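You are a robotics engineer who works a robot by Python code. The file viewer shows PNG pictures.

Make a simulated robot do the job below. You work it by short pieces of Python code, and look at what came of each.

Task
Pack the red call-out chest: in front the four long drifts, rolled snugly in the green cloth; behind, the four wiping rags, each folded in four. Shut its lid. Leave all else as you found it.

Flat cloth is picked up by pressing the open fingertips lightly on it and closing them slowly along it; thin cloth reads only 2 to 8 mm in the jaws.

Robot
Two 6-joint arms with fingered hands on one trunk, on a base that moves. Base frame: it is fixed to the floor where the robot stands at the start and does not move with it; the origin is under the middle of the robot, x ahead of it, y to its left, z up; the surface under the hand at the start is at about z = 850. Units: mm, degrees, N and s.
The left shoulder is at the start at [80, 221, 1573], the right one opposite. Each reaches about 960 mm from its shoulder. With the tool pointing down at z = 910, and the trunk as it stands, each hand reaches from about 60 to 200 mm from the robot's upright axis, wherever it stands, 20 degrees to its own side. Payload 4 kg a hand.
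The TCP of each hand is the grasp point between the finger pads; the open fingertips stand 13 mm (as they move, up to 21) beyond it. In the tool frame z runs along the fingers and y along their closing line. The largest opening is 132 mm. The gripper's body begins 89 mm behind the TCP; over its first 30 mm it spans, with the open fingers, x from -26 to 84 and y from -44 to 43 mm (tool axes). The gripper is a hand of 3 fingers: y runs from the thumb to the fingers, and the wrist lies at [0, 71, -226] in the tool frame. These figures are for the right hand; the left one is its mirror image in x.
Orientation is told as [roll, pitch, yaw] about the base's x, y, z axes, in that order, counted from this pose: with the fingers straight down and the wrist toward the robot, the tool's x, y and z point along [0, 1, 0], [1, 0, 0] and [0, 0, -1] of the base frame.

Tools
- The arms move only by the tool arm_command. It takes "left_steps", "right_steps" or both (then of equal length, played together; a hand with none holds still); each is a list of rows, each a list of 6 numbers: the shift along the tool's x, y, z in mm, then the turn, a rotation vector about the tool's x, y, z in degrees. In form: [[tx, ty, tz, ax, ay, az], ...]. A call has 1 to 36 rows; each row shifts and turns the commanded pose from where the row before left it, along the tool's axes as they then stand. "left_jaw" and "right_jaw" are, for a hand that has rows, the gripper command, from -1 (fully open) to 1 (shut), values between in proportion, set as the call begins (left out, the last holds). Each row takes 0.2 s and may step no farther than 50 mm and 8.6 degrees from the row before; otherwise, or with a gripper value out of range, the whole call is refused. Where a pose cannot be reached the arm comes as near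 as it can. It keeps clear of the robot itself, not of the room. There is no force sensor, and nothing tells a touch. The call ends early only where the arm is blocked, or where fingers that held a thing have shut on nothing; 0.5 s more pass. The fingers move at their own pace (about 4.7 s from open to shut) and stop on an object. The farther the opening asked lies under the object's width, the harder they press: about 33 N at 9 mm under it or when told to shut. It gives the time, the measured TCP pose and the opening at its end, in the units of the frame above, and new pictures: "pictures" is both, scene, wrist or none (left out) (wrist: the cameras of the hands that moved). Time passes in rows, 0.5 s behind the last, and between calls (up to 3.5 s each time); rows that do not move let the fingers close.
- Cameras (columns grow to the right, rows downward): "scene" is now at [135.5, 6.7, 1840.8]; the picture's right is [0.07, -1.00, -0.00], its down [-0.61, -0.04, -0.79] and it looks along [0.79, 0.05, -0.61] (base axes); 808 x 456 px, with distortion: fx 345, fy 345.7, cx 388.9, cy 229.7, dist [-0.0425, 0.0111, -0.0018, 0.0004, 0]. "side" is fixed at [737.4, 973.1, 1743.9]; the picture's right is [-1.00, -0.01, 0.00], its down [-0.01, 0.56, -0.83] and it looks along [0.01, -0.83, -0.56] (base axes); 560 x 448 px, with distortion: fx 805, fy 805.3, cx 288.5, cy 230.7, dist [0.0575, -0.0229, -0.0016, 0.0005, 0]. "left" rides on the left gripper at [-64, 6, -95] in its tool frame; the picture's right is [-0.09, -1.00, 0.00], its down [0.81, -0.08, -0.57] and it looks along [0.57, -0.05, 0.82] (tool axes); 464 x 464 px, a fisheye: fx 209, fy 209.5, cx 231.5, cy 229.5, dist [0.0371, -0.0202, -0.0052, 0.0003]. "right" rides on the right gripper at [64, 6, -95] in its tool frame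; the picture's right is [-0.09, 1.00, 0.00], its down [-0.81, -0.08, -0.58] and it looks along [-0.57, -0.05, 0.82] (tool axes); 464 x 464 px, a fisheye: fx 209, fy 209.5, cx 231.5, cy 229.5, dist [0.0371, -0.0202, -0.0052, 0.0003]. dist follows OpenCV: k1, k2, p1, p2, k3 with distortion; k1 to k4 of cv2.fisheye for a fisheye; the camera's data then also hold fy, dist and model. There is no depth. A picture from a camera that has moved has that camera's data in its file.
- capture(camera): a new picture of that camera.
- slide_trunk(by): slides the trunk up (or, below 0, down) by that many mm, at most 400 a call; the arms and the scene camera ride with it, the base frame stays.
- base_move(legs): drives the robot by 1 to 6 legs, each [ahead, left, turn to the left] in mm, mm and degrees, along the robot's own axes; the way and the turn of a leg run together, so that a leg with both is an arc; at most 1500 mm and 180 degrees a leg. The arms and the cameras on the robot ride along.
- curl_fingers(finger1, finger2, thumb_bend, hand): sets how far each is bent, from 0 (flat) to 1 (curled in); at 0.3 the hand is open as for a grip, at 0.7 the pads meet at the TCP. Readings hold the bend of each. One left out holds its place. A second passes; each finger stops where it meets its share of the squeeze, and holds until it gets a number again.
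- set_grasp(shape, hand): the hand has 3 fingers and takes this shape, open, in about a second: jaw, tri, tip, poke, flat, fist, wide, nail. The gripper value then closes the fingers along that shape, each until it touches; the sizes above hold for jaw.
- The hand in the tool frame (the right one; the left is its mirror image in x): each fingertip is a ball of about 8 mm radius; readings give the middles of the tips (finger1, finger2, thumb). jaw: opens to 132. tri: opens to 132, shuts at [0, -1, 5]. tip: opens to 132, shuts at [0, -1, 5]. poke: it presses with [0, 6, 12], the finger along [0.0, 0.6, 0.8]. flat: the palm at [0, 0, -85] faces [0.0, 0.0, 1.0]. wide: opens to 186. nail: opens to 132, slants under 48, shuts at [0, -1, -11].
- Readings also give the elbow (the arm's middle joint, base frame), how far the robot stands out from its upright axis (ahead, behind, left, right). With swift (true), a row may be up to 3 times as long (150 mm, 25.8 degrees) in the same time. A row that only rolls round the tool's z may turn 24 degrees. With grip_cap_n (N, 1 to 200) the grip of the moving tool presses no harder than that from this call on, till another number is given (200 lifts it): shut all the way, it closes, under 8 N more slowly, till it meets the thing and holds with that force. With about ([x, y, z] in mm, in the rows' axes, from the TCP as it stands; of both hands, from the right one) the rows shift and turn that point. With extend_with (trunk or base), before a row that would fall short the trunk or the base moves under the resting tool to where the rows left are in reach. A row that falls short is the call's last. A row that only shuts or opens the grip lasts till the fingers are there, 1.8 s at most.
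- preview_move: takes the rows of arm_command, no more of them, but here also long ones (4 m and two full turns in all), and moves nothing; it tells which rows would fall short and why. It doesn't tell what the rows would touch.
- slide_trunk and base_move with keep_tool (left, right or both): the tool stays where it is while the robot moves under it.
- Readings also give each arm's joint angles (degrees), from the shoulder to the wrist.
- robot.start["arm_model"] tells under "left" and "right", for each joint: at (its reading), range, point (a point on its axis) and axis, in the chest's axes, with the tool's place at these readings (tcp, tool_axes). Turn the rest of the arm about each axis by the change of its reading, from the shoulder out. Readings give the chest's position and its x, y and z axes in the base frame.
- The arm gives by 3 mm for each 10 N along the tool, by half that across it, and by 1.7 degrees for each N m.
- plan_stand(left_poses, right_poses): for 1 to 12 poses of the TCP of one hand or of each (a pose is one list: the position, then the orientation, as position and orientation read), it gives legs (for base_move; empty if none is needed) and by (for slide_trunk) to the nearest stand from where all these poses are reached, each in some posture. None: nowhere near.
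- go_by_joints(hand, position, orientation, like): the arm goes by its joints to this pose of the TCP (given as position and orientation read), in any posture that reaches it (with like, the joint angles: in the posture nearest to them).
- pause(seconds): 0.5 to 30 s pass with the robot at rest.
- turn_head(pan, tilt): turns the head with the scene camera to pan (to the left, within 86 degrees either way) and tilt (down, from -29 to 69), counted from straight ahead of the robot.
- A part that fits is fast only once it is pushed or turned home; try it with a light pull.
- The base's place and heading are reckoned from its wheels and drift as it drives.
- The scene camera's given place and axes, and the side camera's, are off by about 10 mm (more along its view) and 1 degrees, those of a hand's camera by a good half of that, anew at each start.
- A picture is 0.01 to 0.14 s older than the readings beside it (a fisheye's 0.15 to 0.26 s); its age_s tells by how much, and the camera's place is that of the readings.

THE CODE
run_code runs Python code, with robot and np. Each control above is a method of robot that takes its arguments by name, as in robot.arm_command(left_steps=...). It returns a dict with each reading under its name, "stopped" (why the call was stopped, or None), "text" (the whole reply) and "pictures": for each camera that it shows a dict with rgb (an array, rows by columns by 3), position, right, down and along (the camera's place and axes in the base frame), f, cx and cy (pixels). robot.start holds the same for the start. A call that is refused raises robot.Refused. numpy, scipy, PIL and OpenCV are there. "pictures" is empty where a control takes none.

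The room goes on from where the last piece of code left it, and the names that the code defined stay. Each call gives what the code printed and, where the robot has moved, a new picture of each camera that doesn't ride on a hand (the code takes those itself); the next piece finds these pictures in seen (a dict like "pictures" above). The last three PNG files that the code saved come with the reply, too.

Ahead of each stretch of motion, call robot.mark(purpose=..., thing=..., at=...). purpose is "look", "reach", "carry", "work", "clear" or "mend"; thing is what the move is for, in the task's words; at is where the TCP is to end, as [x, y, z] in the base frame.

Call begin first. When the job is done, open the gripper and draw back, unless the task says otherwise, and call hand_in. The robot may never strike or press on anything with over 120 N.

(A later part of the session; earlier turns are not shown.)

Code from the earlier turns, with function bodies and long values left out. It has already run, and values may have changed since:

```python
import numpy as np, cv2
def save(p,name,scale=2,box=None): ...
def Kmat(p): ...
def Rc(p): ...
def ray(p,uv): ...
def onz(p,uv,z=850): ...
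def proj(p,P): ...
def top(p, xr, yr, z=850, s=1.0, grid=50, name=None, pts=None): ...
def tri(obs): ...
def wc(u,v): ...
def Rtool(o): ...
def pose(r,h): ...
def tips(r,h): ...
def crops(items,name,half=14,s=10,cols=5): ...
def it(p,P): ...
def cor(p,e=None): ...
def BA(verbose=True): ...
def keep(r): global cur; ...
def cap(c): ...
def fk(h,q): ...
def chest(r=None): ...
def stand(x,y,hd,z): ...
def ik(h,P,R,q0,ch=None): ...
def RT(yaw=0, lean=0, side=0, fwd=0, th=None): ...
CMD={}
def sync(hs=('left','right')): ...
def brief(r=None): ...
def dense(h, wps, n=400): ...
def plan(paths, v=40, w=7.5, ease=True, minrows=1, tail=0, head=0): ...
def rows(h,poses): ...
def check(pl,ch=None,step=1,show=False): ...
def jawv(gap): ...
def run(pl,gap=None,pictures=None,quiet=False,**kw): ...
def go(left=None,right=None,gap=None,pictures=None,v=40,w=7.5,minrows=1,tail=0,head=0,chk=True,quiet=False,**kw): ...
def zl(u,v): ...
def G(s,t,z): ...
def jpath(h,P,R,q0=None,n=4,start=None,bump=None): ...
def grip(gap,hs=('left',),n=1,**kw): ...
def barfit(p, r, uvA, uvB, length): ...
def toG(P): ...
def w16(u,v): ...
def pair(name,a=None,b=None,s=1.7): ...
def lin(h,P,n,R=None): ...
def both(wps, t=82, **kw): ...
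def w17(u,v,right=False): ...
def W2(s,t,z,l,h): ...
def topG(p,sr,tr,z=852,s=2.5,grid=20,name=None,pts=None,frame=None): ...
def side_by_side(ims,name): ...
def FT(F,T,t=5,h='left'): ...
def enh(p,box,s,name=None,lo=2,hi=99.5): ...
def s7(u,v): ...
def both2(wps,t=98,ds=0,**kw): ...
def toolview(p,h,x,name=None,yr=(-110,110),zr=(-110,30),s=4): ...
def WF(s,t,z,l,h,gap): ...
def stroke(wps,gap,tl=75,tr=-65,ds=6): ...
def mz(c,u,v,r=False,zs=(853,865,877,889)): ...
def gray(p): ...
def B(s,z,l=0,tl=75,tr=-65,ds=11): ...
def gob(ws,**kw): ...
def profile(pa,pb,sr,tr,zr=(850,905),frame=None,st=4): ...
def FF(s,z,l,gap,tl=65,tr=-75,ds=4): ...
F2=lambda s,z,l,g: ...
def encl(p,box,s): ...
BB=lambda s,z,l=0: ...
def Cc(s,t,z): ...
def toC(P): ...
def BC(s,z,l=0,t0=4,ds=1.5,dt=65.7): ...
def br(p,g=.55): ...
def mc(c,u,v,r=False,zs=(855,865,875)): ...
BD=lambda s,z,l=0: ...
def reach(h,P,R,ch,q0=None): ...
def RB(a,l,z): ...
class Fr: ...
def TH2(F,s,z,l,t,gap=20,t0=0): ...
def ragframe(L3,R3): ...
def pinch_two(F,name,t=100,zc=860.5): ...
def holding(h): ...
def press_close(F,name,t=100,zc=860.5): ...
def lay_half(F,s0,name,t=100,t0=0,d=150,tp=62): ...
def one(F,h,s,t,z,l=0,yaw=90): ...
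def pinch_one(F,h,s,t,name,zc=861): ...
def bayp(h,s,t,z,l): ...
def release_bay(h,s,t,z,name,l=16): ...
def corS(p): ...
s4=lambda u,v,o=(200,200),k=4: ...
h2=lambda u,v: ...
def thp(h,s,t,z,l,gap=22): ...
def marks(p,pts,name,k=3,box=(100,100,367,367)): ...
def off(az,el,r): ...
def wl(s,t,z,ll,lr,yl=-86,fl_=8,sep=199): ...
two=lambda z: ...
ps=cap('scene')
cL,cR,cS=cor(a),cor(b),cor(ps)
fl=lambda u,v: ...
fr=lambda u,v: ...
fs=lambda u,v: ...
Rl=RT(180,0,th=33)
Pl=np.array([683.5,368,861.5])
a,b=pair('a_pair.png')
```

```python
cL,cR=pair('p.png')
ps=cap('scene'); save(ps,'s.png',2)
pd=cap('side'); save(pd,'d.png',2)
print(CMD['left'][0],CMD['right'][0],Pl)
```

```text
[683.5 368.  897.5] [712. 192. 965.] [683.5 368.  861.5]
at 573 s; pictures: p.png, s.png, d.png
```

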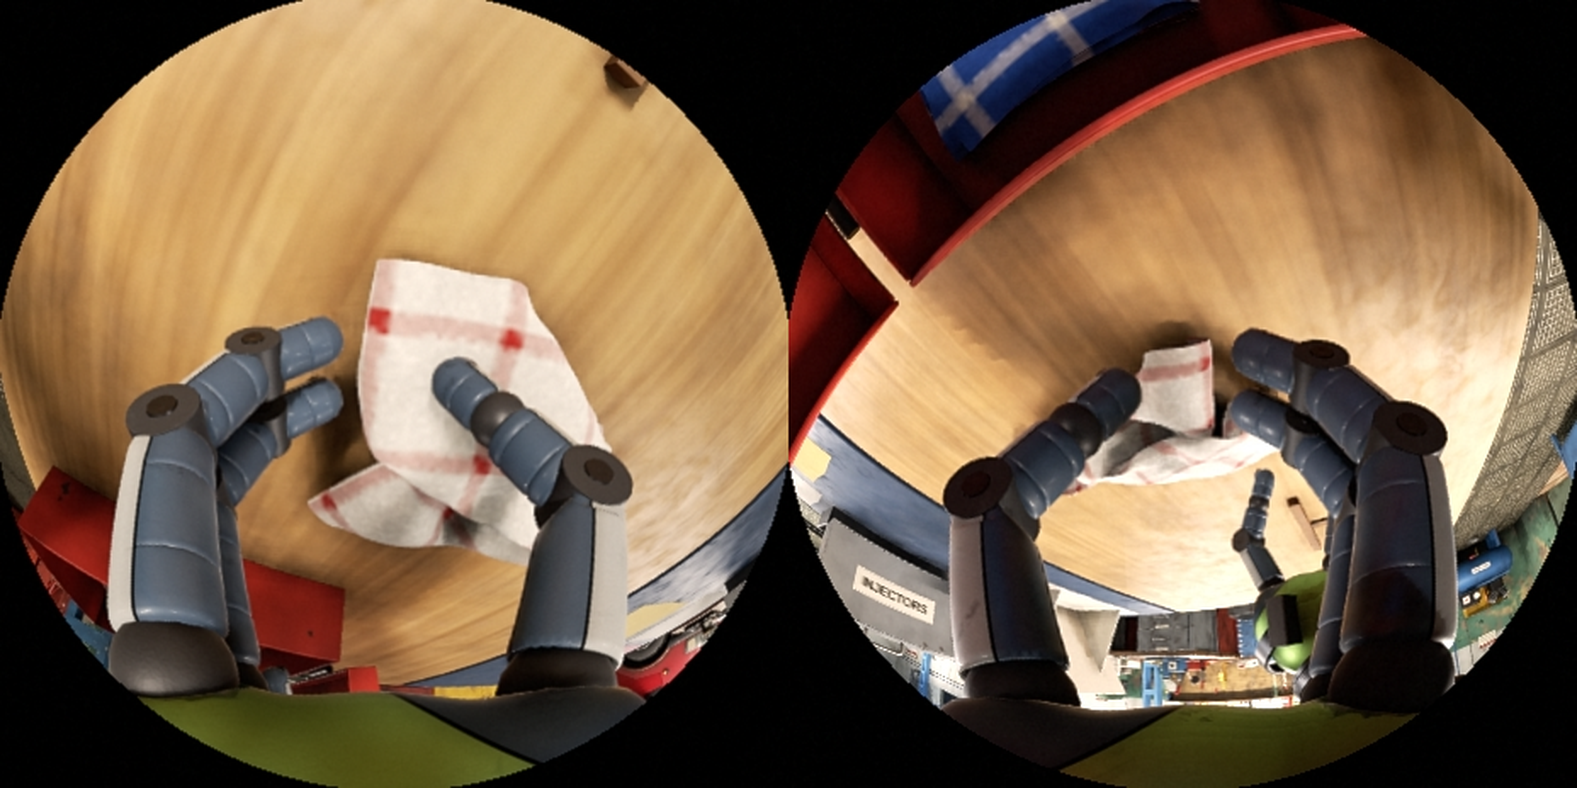

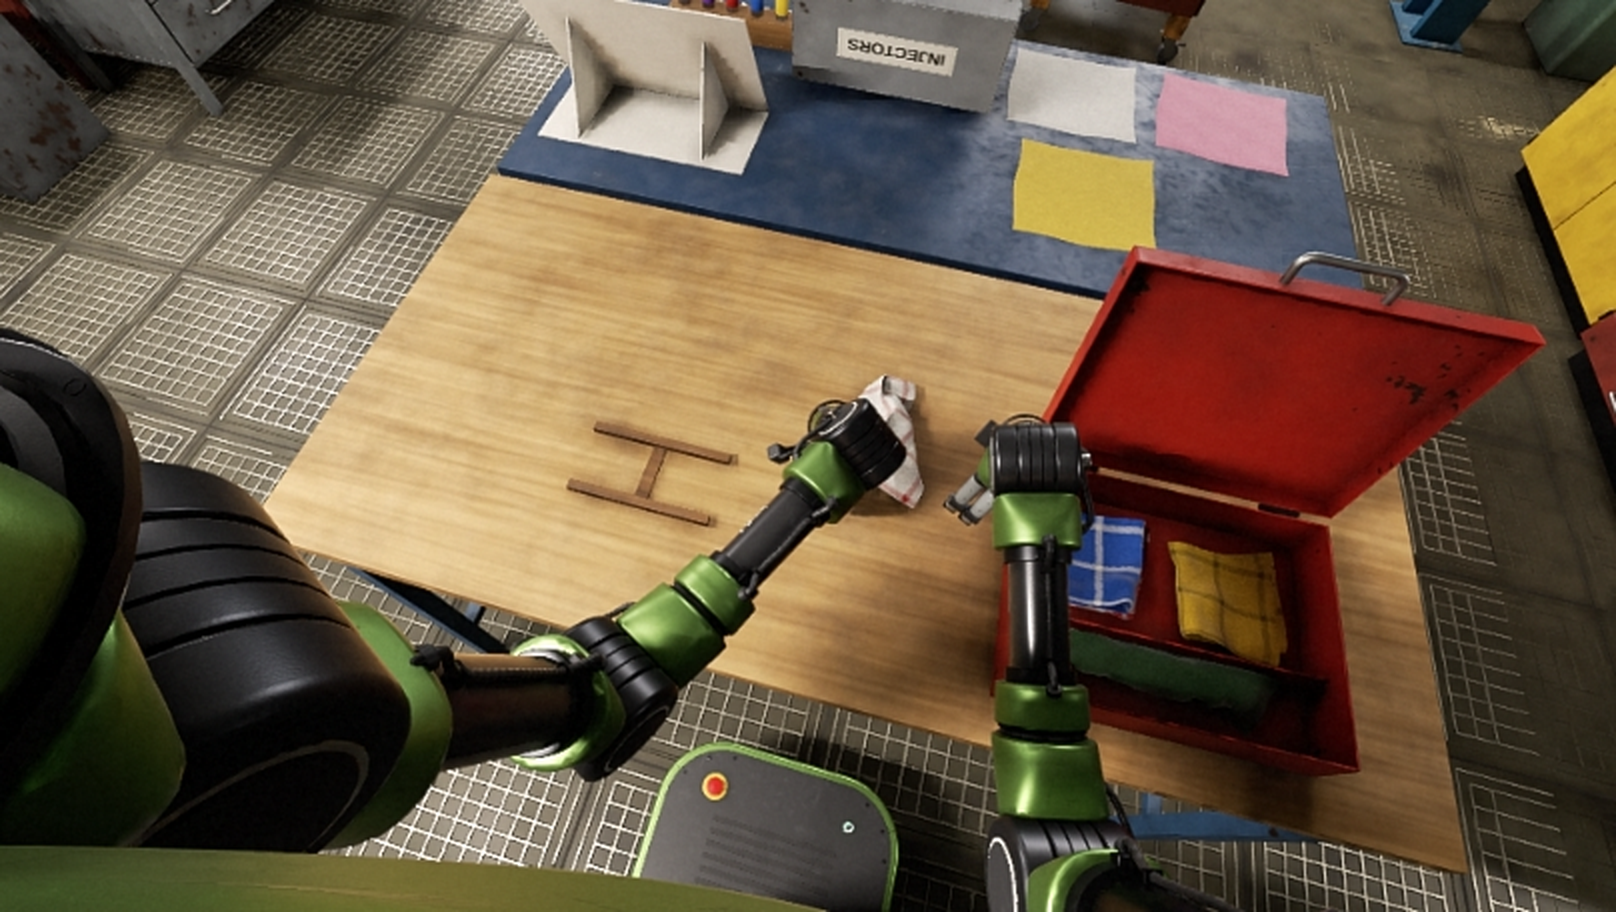

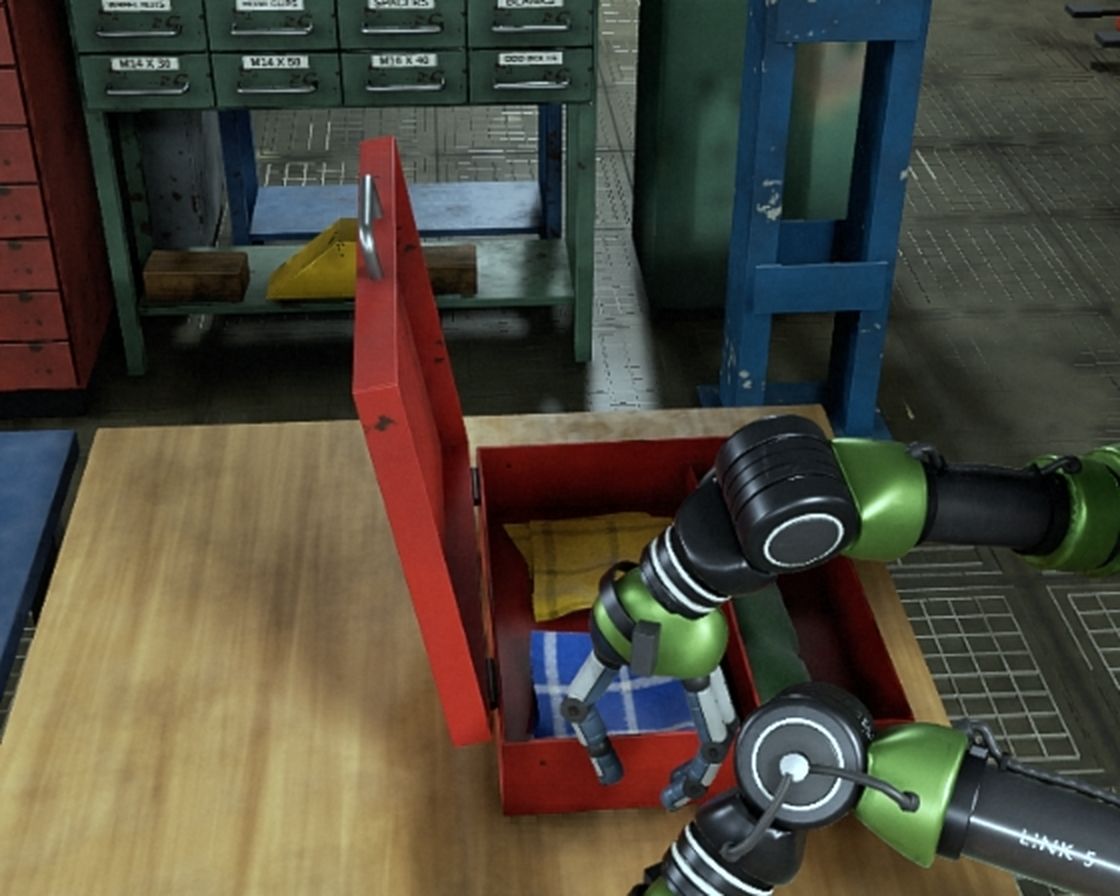

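```python
robot.mark(purpose='mend',thing='white wiping rag',at=Pl.round().tolist())
go(left=[(Pl+[0,0,12],Rl)],v=14,quiet=True)
go(left=[(Pl,Rl)],v=5)
a0=cap('left')
grip(0,('left',),n=8,grip_cap_n=15)
print(holding('left'))
a1=cap('left')
pair('p.png',a0,a1)
```

```text
check left 2 rows err 0.0 jump 4 min [ -27.    9.   79.  -34.  -68. -121.] max [ -27.    9.   82.  -33.  -66. -120.]
 check left 4 rows err 0.0 jump 2 min [ -27.    9.   77.  -34.  -66. -119.] max [ -27.   10.   79.  -34.  -64. -118.]
t 575.1 stopped: None base [161.9, 247.3, 7.9] chest z 1508.4
  left [683.5, 369.8, 864.4] [0.1, 0.1, -147.0] gap 29.5 meas-cmd [0.  1.8 2.9] q [-27.0, 9.0, 79.0, -34.0, -65.0, -119.0] tips [[-11.5, 22.8, 5.3], [11.6, 22.8, 5.1], [0.1, -23.7, 4.6]]
  right [710.9, 193.9, 965.5] [-9.9, 0.0, 165.8] gap 30.0 meas-cmd [-1.1  1.9  0.5] q [-13.0, 1.0, 105.0, -16.0, -68.0, -140.0] tips [[12.4, 23.0, 5.5], [-12.0, 23.2, 4.9], [-0.1, -24.5, 3.8]]
t 578.5 stopped: None base [161.9, 247.3, 7.9] chest z 1508.3
  left [684.3, 369.5, 865.0] [0.1, 0.0, -147.0] gap 0.0 meas-cmd [0.8 1.5 3.5] q [-27.0, 9.0, 79.0, -34.0, -65.0, -119.0] tips [[-12.7, 6.1, 6.3], [12.2, 4.6, 5.8], [0.3, -8.8, 4.8]]
  right [711.1, 193.7, 965.5] [-9.9, 0.0, 165.8] gap 30.0 meas-cmd [-0.9  1.7  0.5] q [-13.0, 1.0, 104.0, -16.0, -68.0, -140.0] tips [[12.4, 23.0, 5.5], [-12.0, 23.2, 4.9], [-0.1, -24.5, 3.8]]
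14.15
at 579 s; pictures: scene, side, p.png
```

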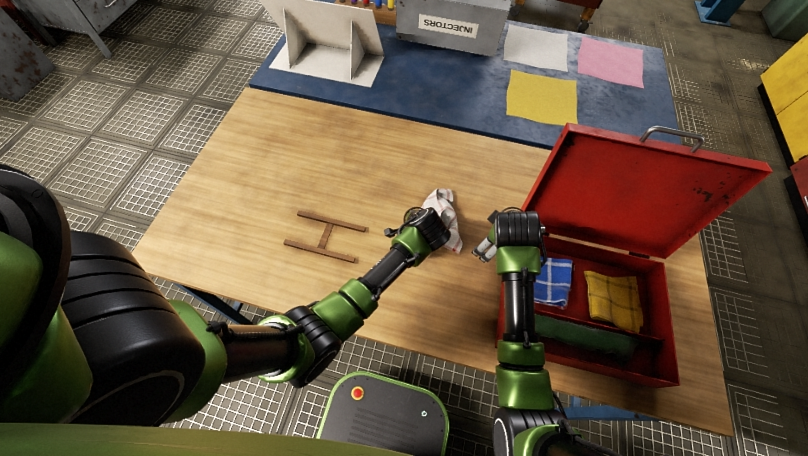

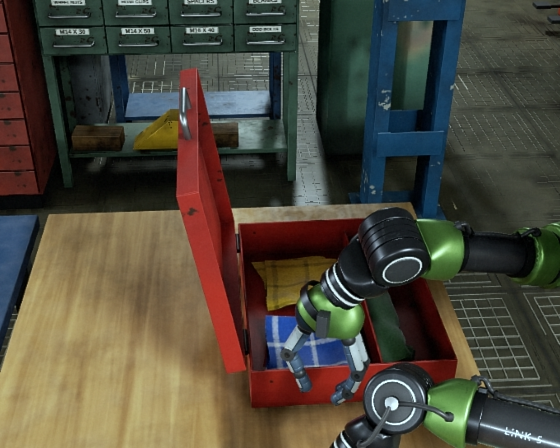

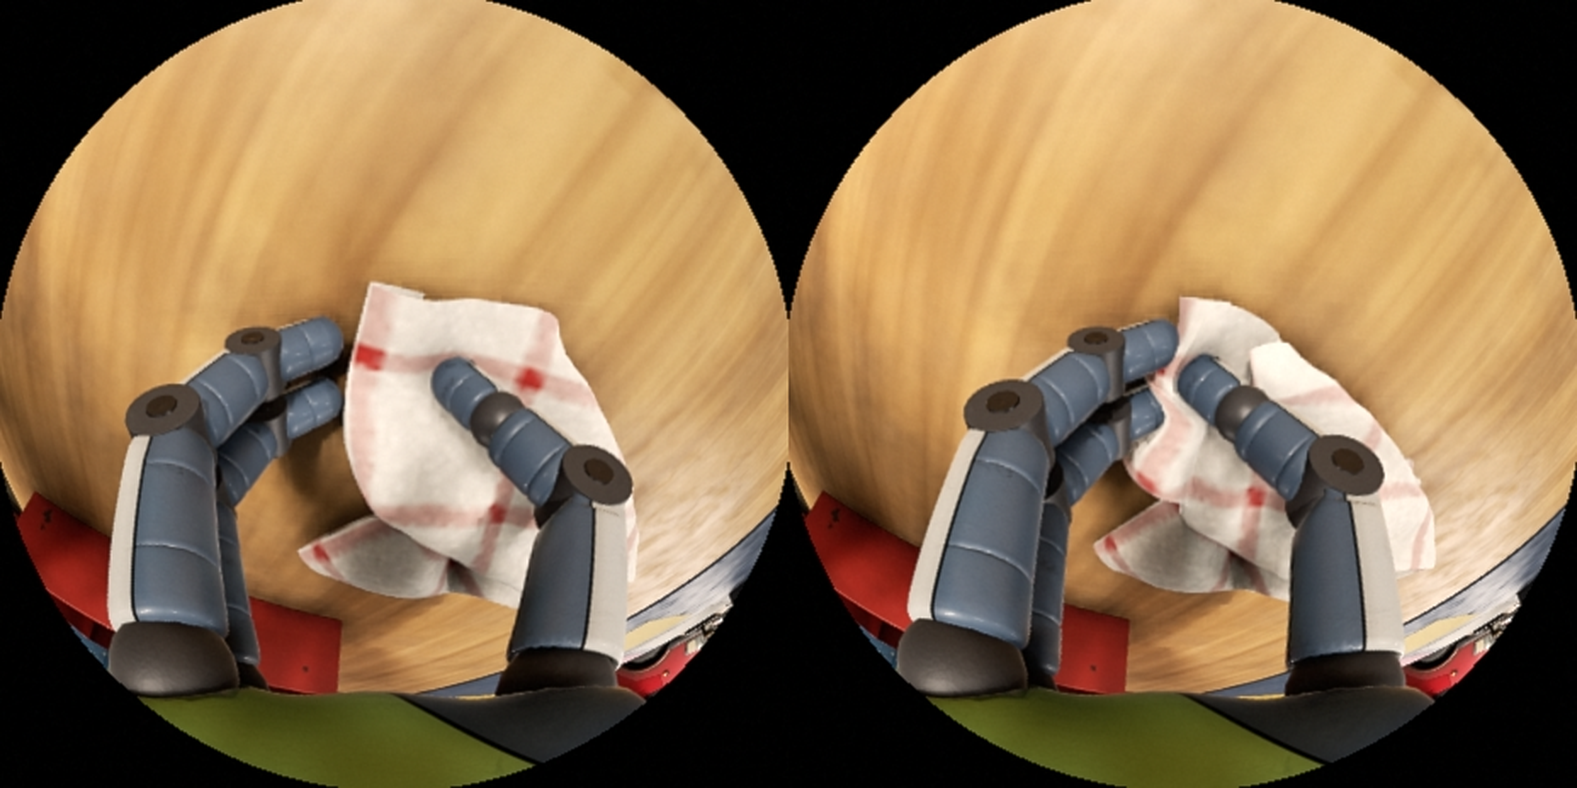

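```python
P1=np.array([699,452,873.]); R1=RT(180,0,th=6)
robot.mark(purpose='mend',thing='white wiping rag',at=P1.round().tolist())
go(left=[(Pl+[2,14,9],RT(180,0,th=29)),(P1,R1)],v=18,w=6)
print(holding('left'))
cL,cR=pair('p.png')
ps=cap('scene'); save(ps,'s.png',5,(370,160,530,290))
```

```text
check left 6 rows err 0.0 jump 11 min [ -26.    6.   79.  -33.  -63. -167.] max [ -12.    9.   83.   -9.  -50. -122.]
t 580.2 stopped: None base [161.9, 247.3, 7.9] chest z 1508.3
  left [698.3, 454.5, 873.3] [-0.1, 0.2, -173.8] gap 0.0 meas-cmd [-0.7  2.5  0.3] q [-12.0, 5.0, 85.0, -9.0, -50.0, -166.0] tips [[-11.3, 5.6, 6.4], [12.2, 4.6, 5.8], [0.2, -6.6, 4.9]]
  right [711.3, 194.1, 965.5] [-9.9, 0.0, 165.8] gap 30.0 meas-cmd [-0.7  2.1  0.5] q [-13.0, 1.0, 105.0, -16.0, -68.0, -140.0] tips [[12.4, 23.0, 5.5], [-12.0, 23.2, 4.9], [-0.1, -24.5, 3.8]]
11.7
at 580 s; pictures: scene, side, p.png, s.png
```

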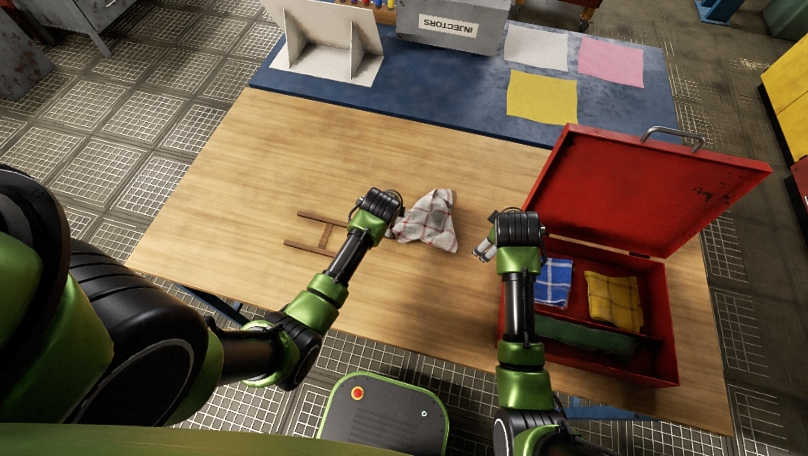

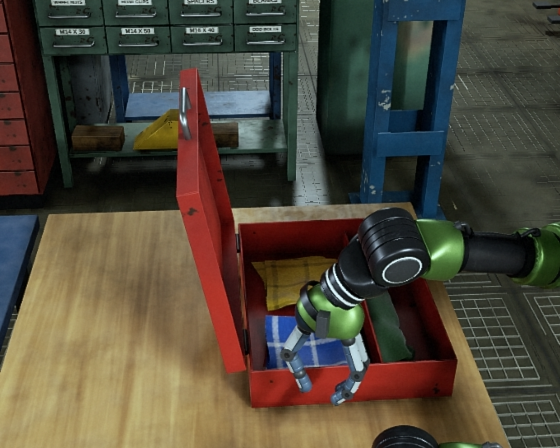

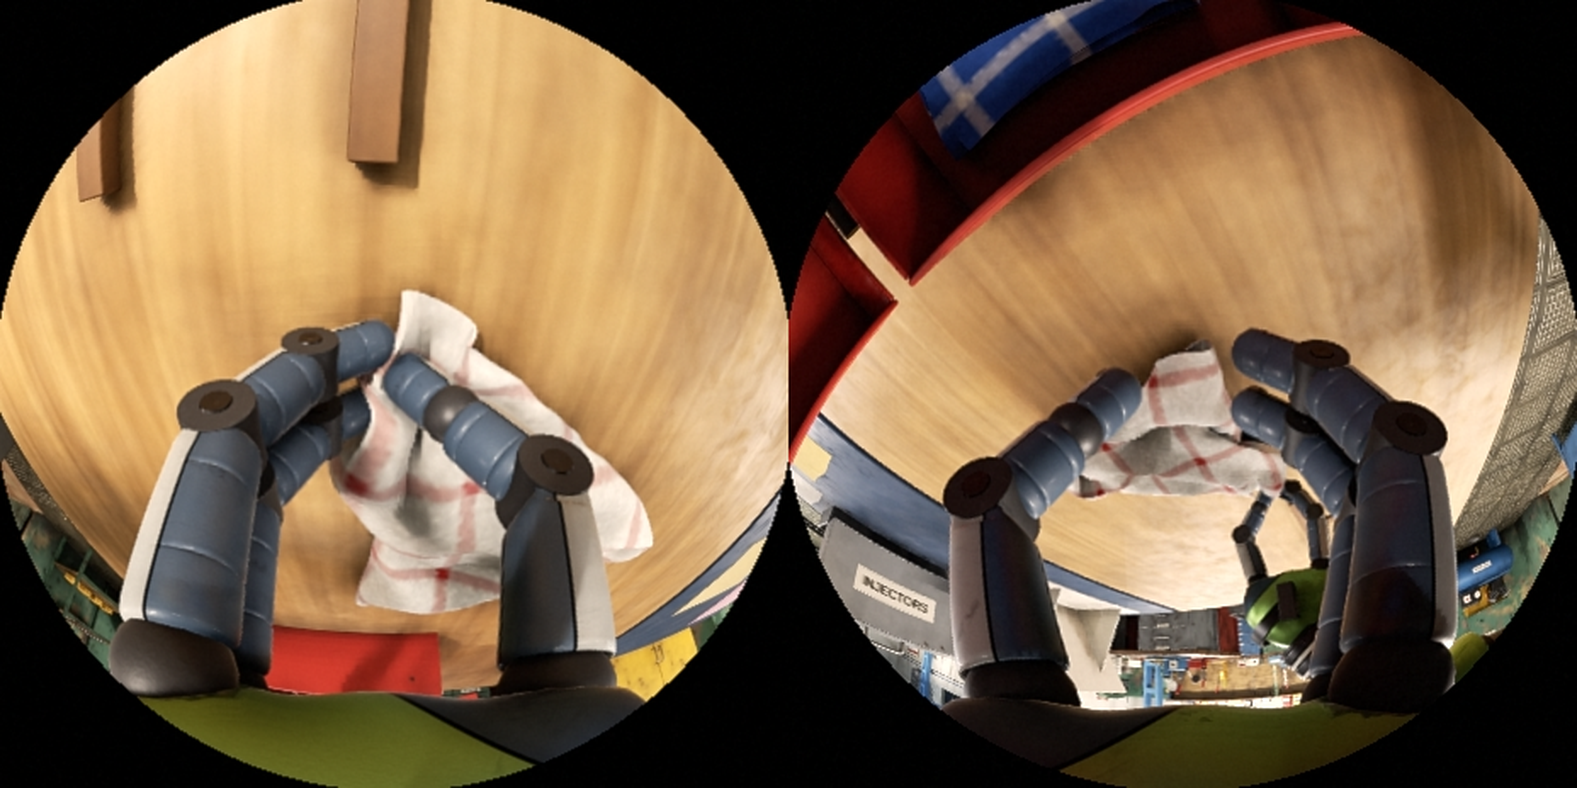

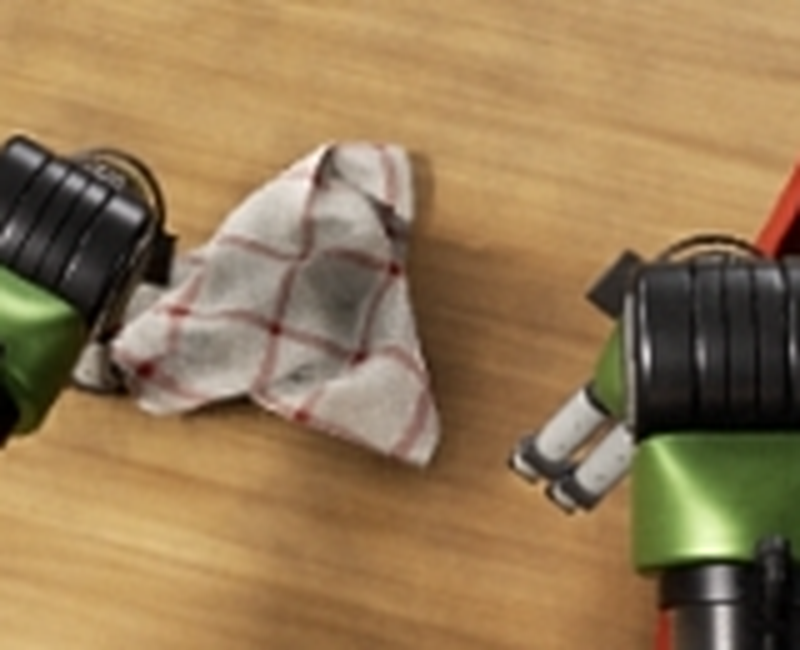

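```python
save(cR,'r.png',6,(160,170,320,310))
save(cL,'l.png',6,(180,270,340,380))
top(cor(ps),(640,940),(200,500),862,3,25,'t.png')
```

```text
at 580 s; pictures: r.png, l.png, t.png
```

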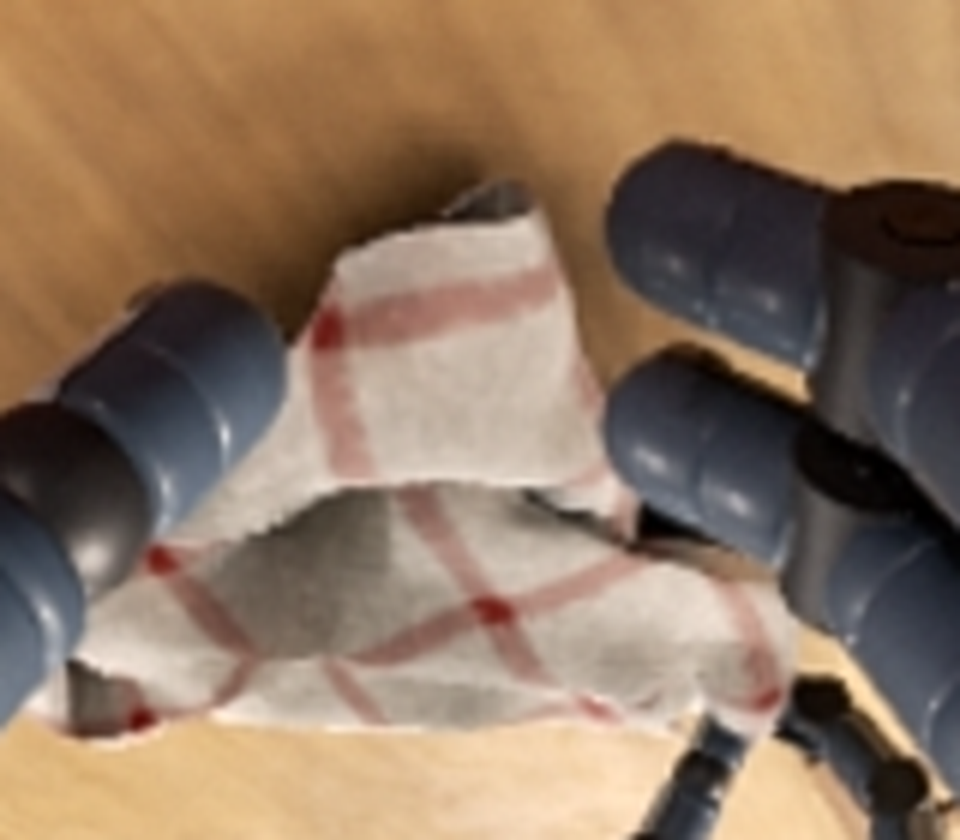

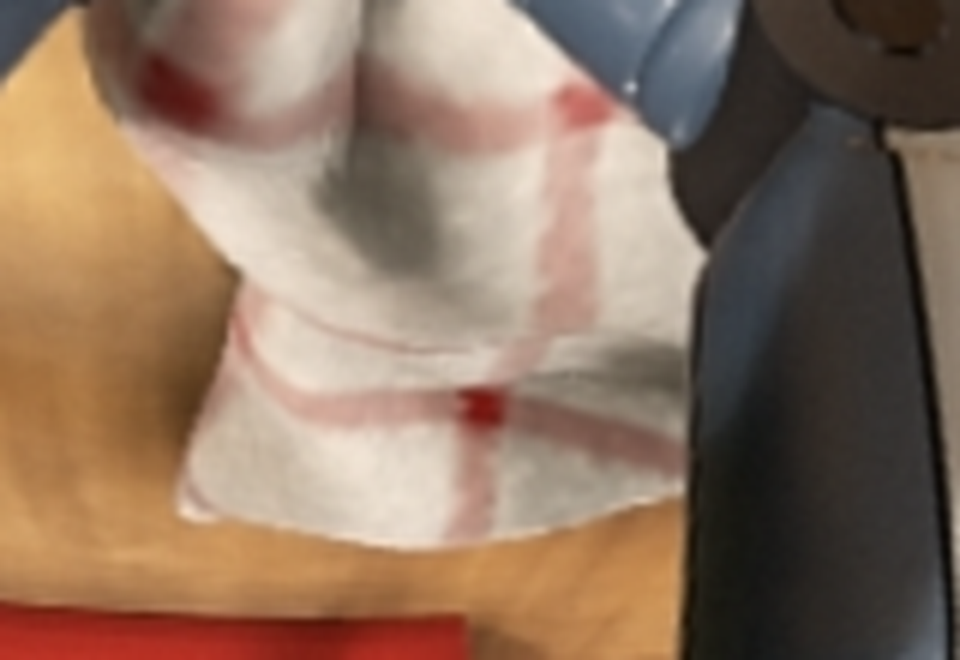

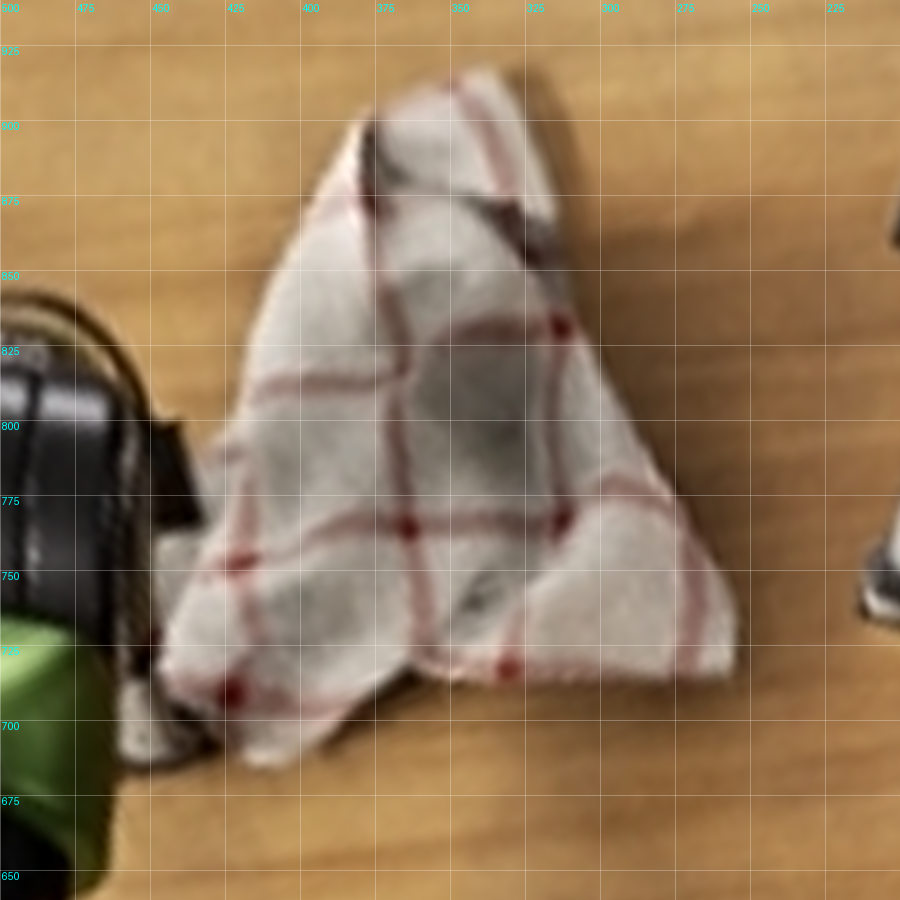

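```python
S=lambda u,v:s4(u,v,(370,160),5); Rr=lambda u,v:s4(u,v,(160,170),6); Lq=lambda u,v:s4(u,v,(180,270),6)
print('corner',tri([(cor(ps),S(428,464)),(cor(cR),Rr(538,205)),(cor(cL),Lq(185,515))]))
print('stripe end',tri([(cor(ps),S(398,455)),(cor(cR),Rr(556,282))]))
print('x2 near',tri([(cor(ps),S(302,415)),(cor(cL),Lq(238,325))]))
print('x (1,1)',tri([(cor(ps),S(422,385)),(cor(cR),Rr(326,328))]))
print('x (2,1)',tri([(cor(ps),S(360,356)),(cor(cL),Lq(482,405))]))
```

```text
corner (array([712.5015184 , 255.43872603, 868.95560442]), [array([-0.3,  0.3]), array([-1.5,  0.3]), array([-0.6,  0.3])])
stripe end (array([711.89421122, 272.38709176, 870.68045342]), [array([ 0. , -0.2]), array([ 0.4, -0.4])])
x2 near (array([714.48704815, 330.37466322, 863.20920446]), [array([-0.4,  0.7]), array([1.8, 1.2])])
x (1,1) (array([760.07523464, 273.38219331, 866.17798404]), [array([-0.1,  0.3]), array([-0.5,  0.4])])
x (2,1) (array([762.29142406, 312.09713065, 865.5469581 ]), [array([-0.2,  0.7]), array([1.8, 0.9])])
at 580 s; pictures: none, as the robot has not moved
```

```python
Pr=np.array([720,278.5,861.5]); Rr_=RT(180,0,th=-1)
robot.mark(purpose='mend',thing='white wiping rag',at=Pr.round().tolist())
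go(right=[(Pr+[-3,-30,75],RT(176,0,-3,th=0)),(Pr+[0,0,32],Rr_)],v=28)
cR=cap('right')
P,R=pose(cur,'right'); tips=[P+R@np.array(t)-[0,0,32+7] for t in cur['right_fingertips']]
marks(cR,tips,'r.png',4,(120,120,340,340))
```

```text
check right 6 rows err 0.0 jump 5 min [ -25.    2.   81.  -24.  -67. -143.] max [ -14.   11.  102.  -17.  -59. -140.]
t 582.1 stopped: None base [161.9, 247.3, 7.9] chest z 1508.3
  left [698.5, 454.5, 873.2] [-0.1, 0.2, -173.8] gap 0.0 meas-cmd [-0.5  2.5  0.2] q [-12.0, 5.0, 85.0, -9.0, -50.0, -166.0] tips [[-11.3, 5.6, 6.4], [12.2, 4.6, 5.8], [0.2, -6.6, 4.9]]
  right [719.7, 281.0, 893.8] [0.3, 0.1, 179.0] gap 30.0 meas-cmd [-0.3  2.5  0.3] q [-25.0, 10.0, 82.0, -25.0, -60.0, -140.0] tips [[12.4, 23.0, 5.5], [-12.0, 23.2, 4.9], [-0.1, -24.5, 3.8]]
at 582 s; pictures: scene, side, r.png
```

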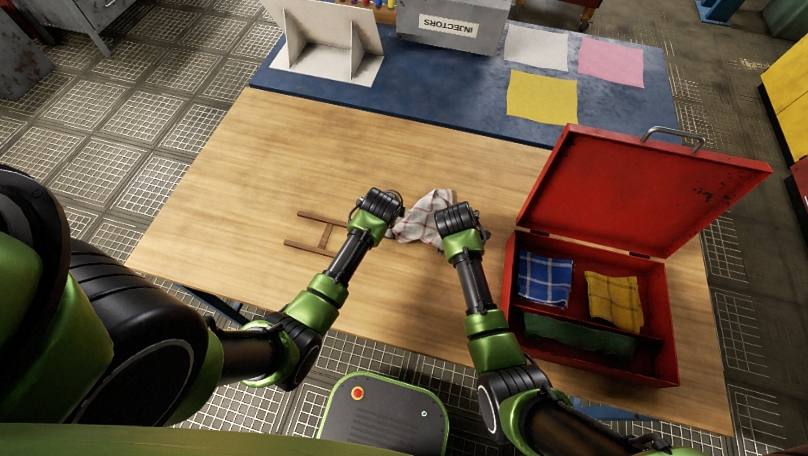

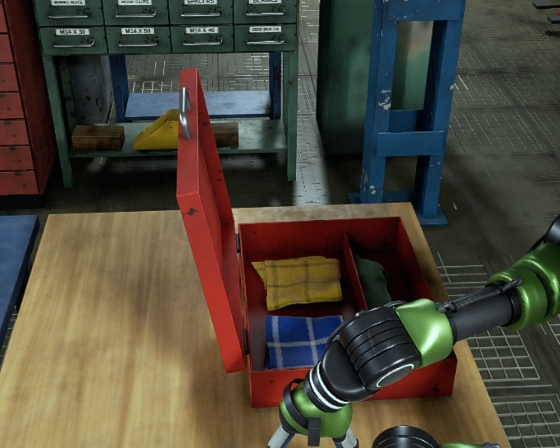

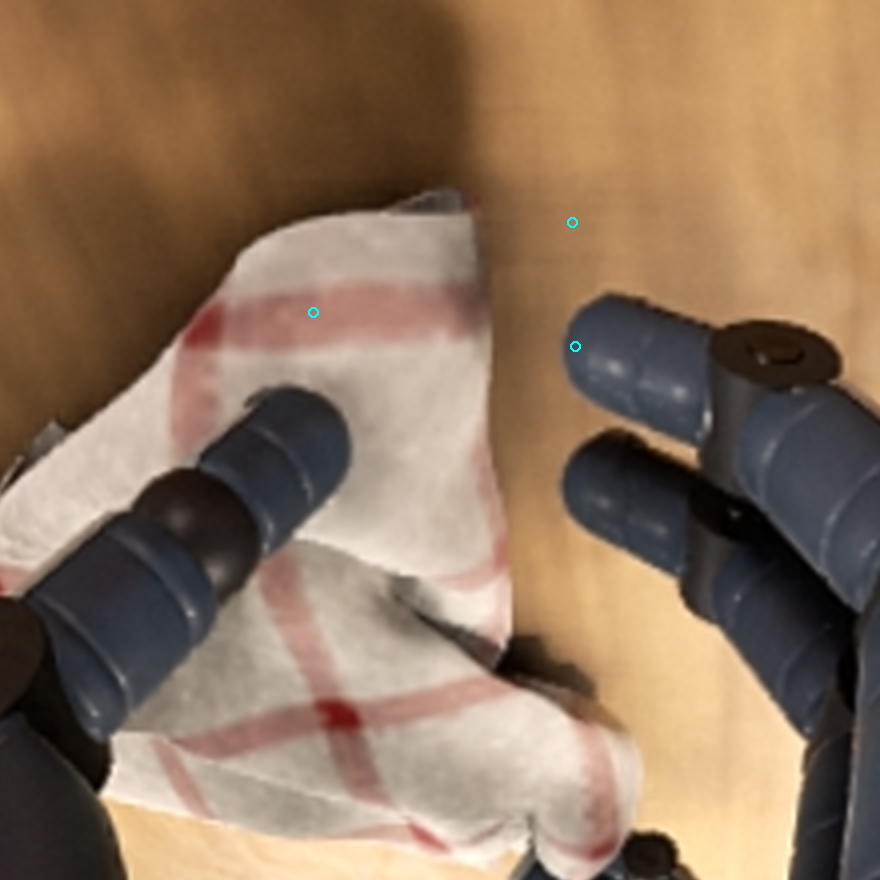

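```python
go(right=[(Pr+[0,0,12],Rr_)],v=14,quiet=True)
go(right=[(Pr,Rr_)],v=5,quiet=True)
print(cur['right_position'])
grip(0,('right',),n=8,grip_cap_n=15)
print(holding('left'),holding('right'))
cL,cR=pair('p.png')
```

```text
check right 2 rows err 0.0 jump 3 min [ -25.   11.   77.  -25.  -58. -139.] max [ -25.   11.   79.  -25.  -56. -138.]
 check right 4 rows err 0.0 jump 1 min [ -25.   11.   75.  -26.  -56. -138.] max [ -25.   11.   77.  -25.  -54. -137.]
[719.9, 281.2, 864.3]
t 587.7 stopped: None base [161.9, 247.3, 7.9] chest z 1508.3
  left [698.6, 454.6, 872.9] [-0.1, 0.3, -173.8] gap 0.0 meas-cmd [-0.4  2.6 -0.1] q [-12.0, 5.0, 85.0, -9.0, -50.0, -166.0] tips [[-11.3, 5.6, 6.4], [12.2, 4.6, 5.8], [0.2, -6.6, 4.9]]
  right [721.2, 281.5, 865.6] [0.1, 0.4, 179.1] gap 0.0 meas-cmd [1.2 3.  4.1] q [-25.0, 11.0, 76.0, -26.0, -55.0, -137.0] tips [[11.9, 9.3, 6.2], [-12.2, 7.1, 6.4], [0.4, -9.5, 4.4]]
11.7 17.7
at 588 s; pictures: scene, side, p.png
```

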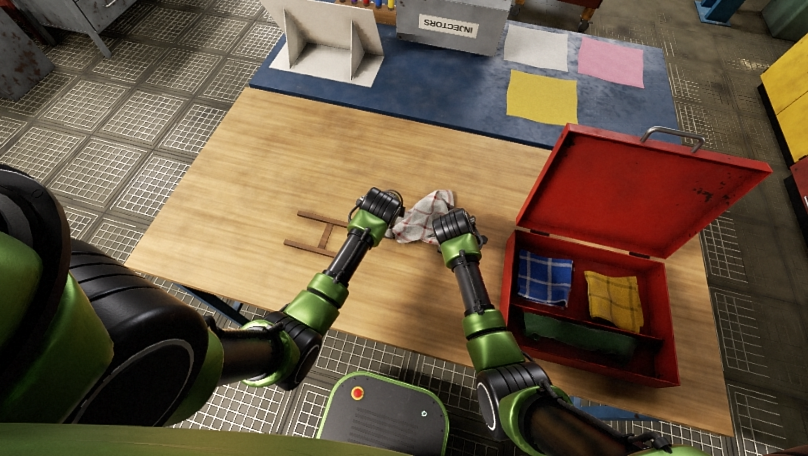

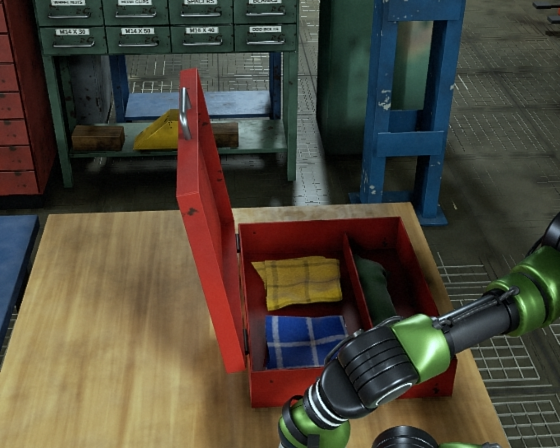

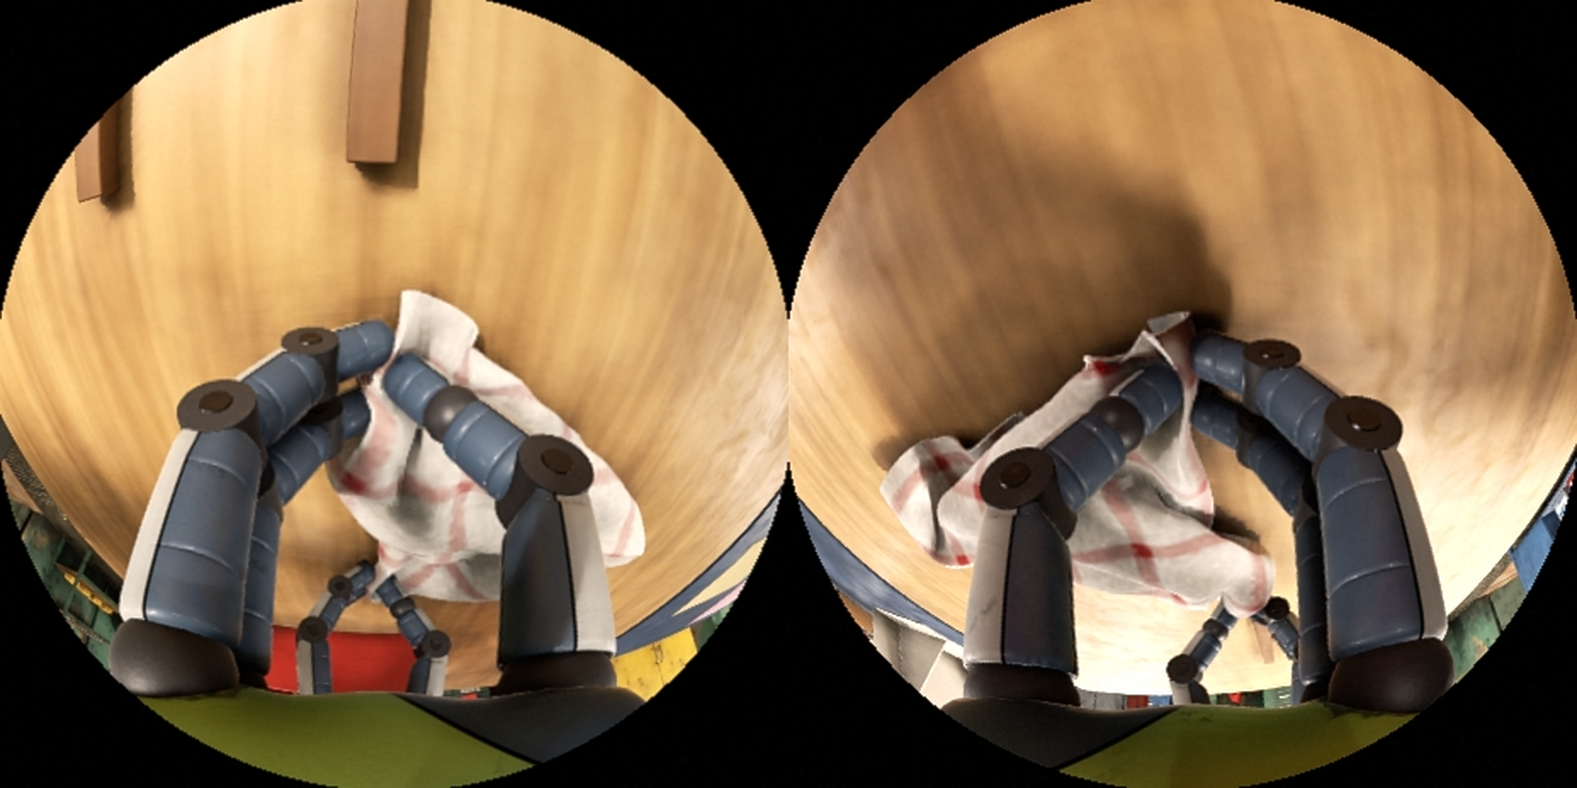

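```python
F=Fr(665,330,7.5)
print(F.two(0,900,0,100)[0][1].round(2)); print(RT(180,0,th=7.5).round(2))
for s,z,l in[(-60,1150,0),(-100,1150,0),(-100,1150,10),(-120,1120,0),(0,1000,-5),(100,900,-10),(135,874,-15),(135,874,-20),(170,865,-10),(180,862,0)]:
    w=F.two(s,z,l,101)
    print(s,z,l,end=' ')
    check({'left':[w[0]],'right':[w[1]]})
```

```text
[[ 0.13 -0.99  0.  ]
 [-0.99 -0.13  0.  ]
 [ 0.    0.   -1.  ]]
[[ 0.13 -0.99  0.  ]
 [-0.99 -0.13  0.  ]
 [ 0.    0.   -1.  ]]
-60 1150 0  check left 1 rows err 0.0 jump 51 min [ -19.    5.  135.  -12. -101. -168.] max [ -19.    5.  135.  -12. -101. -168.]
 check right 1 rows err 0.0 jump 57 min [ -24.    6.  133.  -16. -102. -164.] max [ -24.    6.  133.  -16. -102. -164.]
-100 1150 0  check left 1 rows err 0.0 jump 57 min [ -22.   -0.  141.  -14. -103. -166.] max [ -22.   -0.  141.  -14. -103. -166.]
 check right 1 rows err 0.0 jump 63 min [ -27.    1.  139.  -18. -103. -162.] max [ -27.    1.  139.  -18. -103. -162.]
-100 1150 10  check left 1 rows err 0.0 jump 61 min [ -25.   -8.  145.  -19.  -91. -164.] max [ -25.   -8.  145.  -19.  -91. -164.]
 check right 1 rows err 0.0 jump 67 min [ -31.   -5.  143.  -24.  -92. -159.] max [ -31.   -5.  143.  -24.  -92. -159.]
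-120 1120 0  check left 1 rows err 0.0 jump 57 min [ -23.   -7.  142.  -15.  -97. -164.] max [ -23.   -7.  142.  -15.  -97. -164.]
 check right 1 rows err 0.0 jump 63 min [ -29.   -5.  140.  -19.  -98. -159.] max [ -29.   -5.  140.  -19.  -98. -159.]
0 1000 -5  check left 1 rows err 0.0 jump 28 min [ -15.    4.  108.   -9.  -78. -166.] max [ -15.    4.  108.   -9.  -78. -166.]
 check right 1 rows err 0.0 jump 30 min [ -20.    5.  107.  -11.  -79. -161.] max [ -20.    5.  107.  -11.  -79. -161.]
100 900 -10  check left 1 rows err 0.0 jump 16 min [ -12.   21.   69.   -7.  -61. -167.] max [ -12.   21.   69.   -7.  -61. -167.]
 check right 1 rows err 0.0 jump 25 min [ -15.   22.   67.   -9.  -61. -162.] max [ -15.   22.   67.   -9.  -61. -162.]
135 874 -15  check left 1 rows err 0.0 jump 41 min [ -11.   34.   44.   -6.  -53. -167.] max [ -11.   34.   44.   -6.  -53. -167.]
 check right 1 rows err 0.0 jump 35 min [ -14.   35.   42.   -7.  -53. -163.] max [ -14.   35.   42.   -7.  -53. -163.]
135 874 -20  check left 1 rows err 0.0 jump 52 min [ -10.   40.   32.   -4.  -53. -168.] max [ -10.   40.   32.   -4.  -53. -168.]
 check right 1 rows err 0.0 jump 48 min [ -13.   42.   28.   -6.  -51. -164.] max [ -13.   42.   28.   -6.  -51. -164.]
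170 865 -10  check left 1 rows err 0.0 jump 53 min [ -10.   40.   31.   -8.  -42. -165.] max [ -10.   40.   31.   -8.  -42. -165.]
 check right 1 rows err 0.0 jump 49 min [ -13.   42.   27.  -10.  -40. -160.] max [ -13.   42.   27.  -10.  -40. -160.]
180 862 0  check left 1 rows err 0.0 jump 41 min [ -11.   32.   44.  -12.  -37. -162.] max [ -11.   32.   44.  -12.  -37. -162.]
 check right 1 rows err 0.0 jump 35 min [ -14.   33.   41.  -15.  -36. -156.] max [ -14.   33.   41.  -15.  -36. -156.]
at 588 s; pictures: none, as the robot has not moved
```

```python
robot.mark(purpose='mend',thing='white wiping rag',at=F(-105,100,1140).round().tolist())
gob([F.two(44,905,0,92,28),F.two(30,1000,0,99,12),F.two(-20,1110,2,101,2),F.two(-105,1142,5,101,0)],v=30,tail=2)
print(holding('left'),holding('right'))
cL,cR=pair('p.png')
ps=cap('scene'); save(ps,'s.png',4,(320,160,560,360))
```

```text
check left 15 rows err 0.0 jump 6 min [ -24.   -6.   85.  -16.  -95. -167.] max [ -12.    6.  143.   -9.  -52. -164.]
 check right 15 rows err 0.0 jump 10 min [ -30.   -4.   78.  -23.  -97. -163.] max [ -21.   10.  141.  -14.  -55. -142.]
t 591.3 stopped: None base [161.9, 247.3, 7.9] chest z 1508.3
  left [546.7, 419.8, 1142.0] [0.0, 4.9, -172.7] gap 0.0 meas-cmd [-1.   3.4  0. ] q [-23.0, -6.0, 144.0, -16.0, -95.0, -165.0] tips [[-11.3, 5.6, 6.4], [12.2, 4.6, 5.8], [0.2, -6.6, 4.9]]
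  right [573.1, 218.7, 1142.5] [0.2, 5.0, -172.5] gap 0.0 meas-cmd [-1.   2.5  0.5] q [-31.0, -4.0, 142.0, -22.0, -97.0, -160.0] tips [[12.3, 7.4, 5.6], [-12.2, 7.1, 6.4], [-0.7, -8.9, 5.3]]
11.7 16.15
at 594 s; pictures: scene, side, p.png, s.png
```

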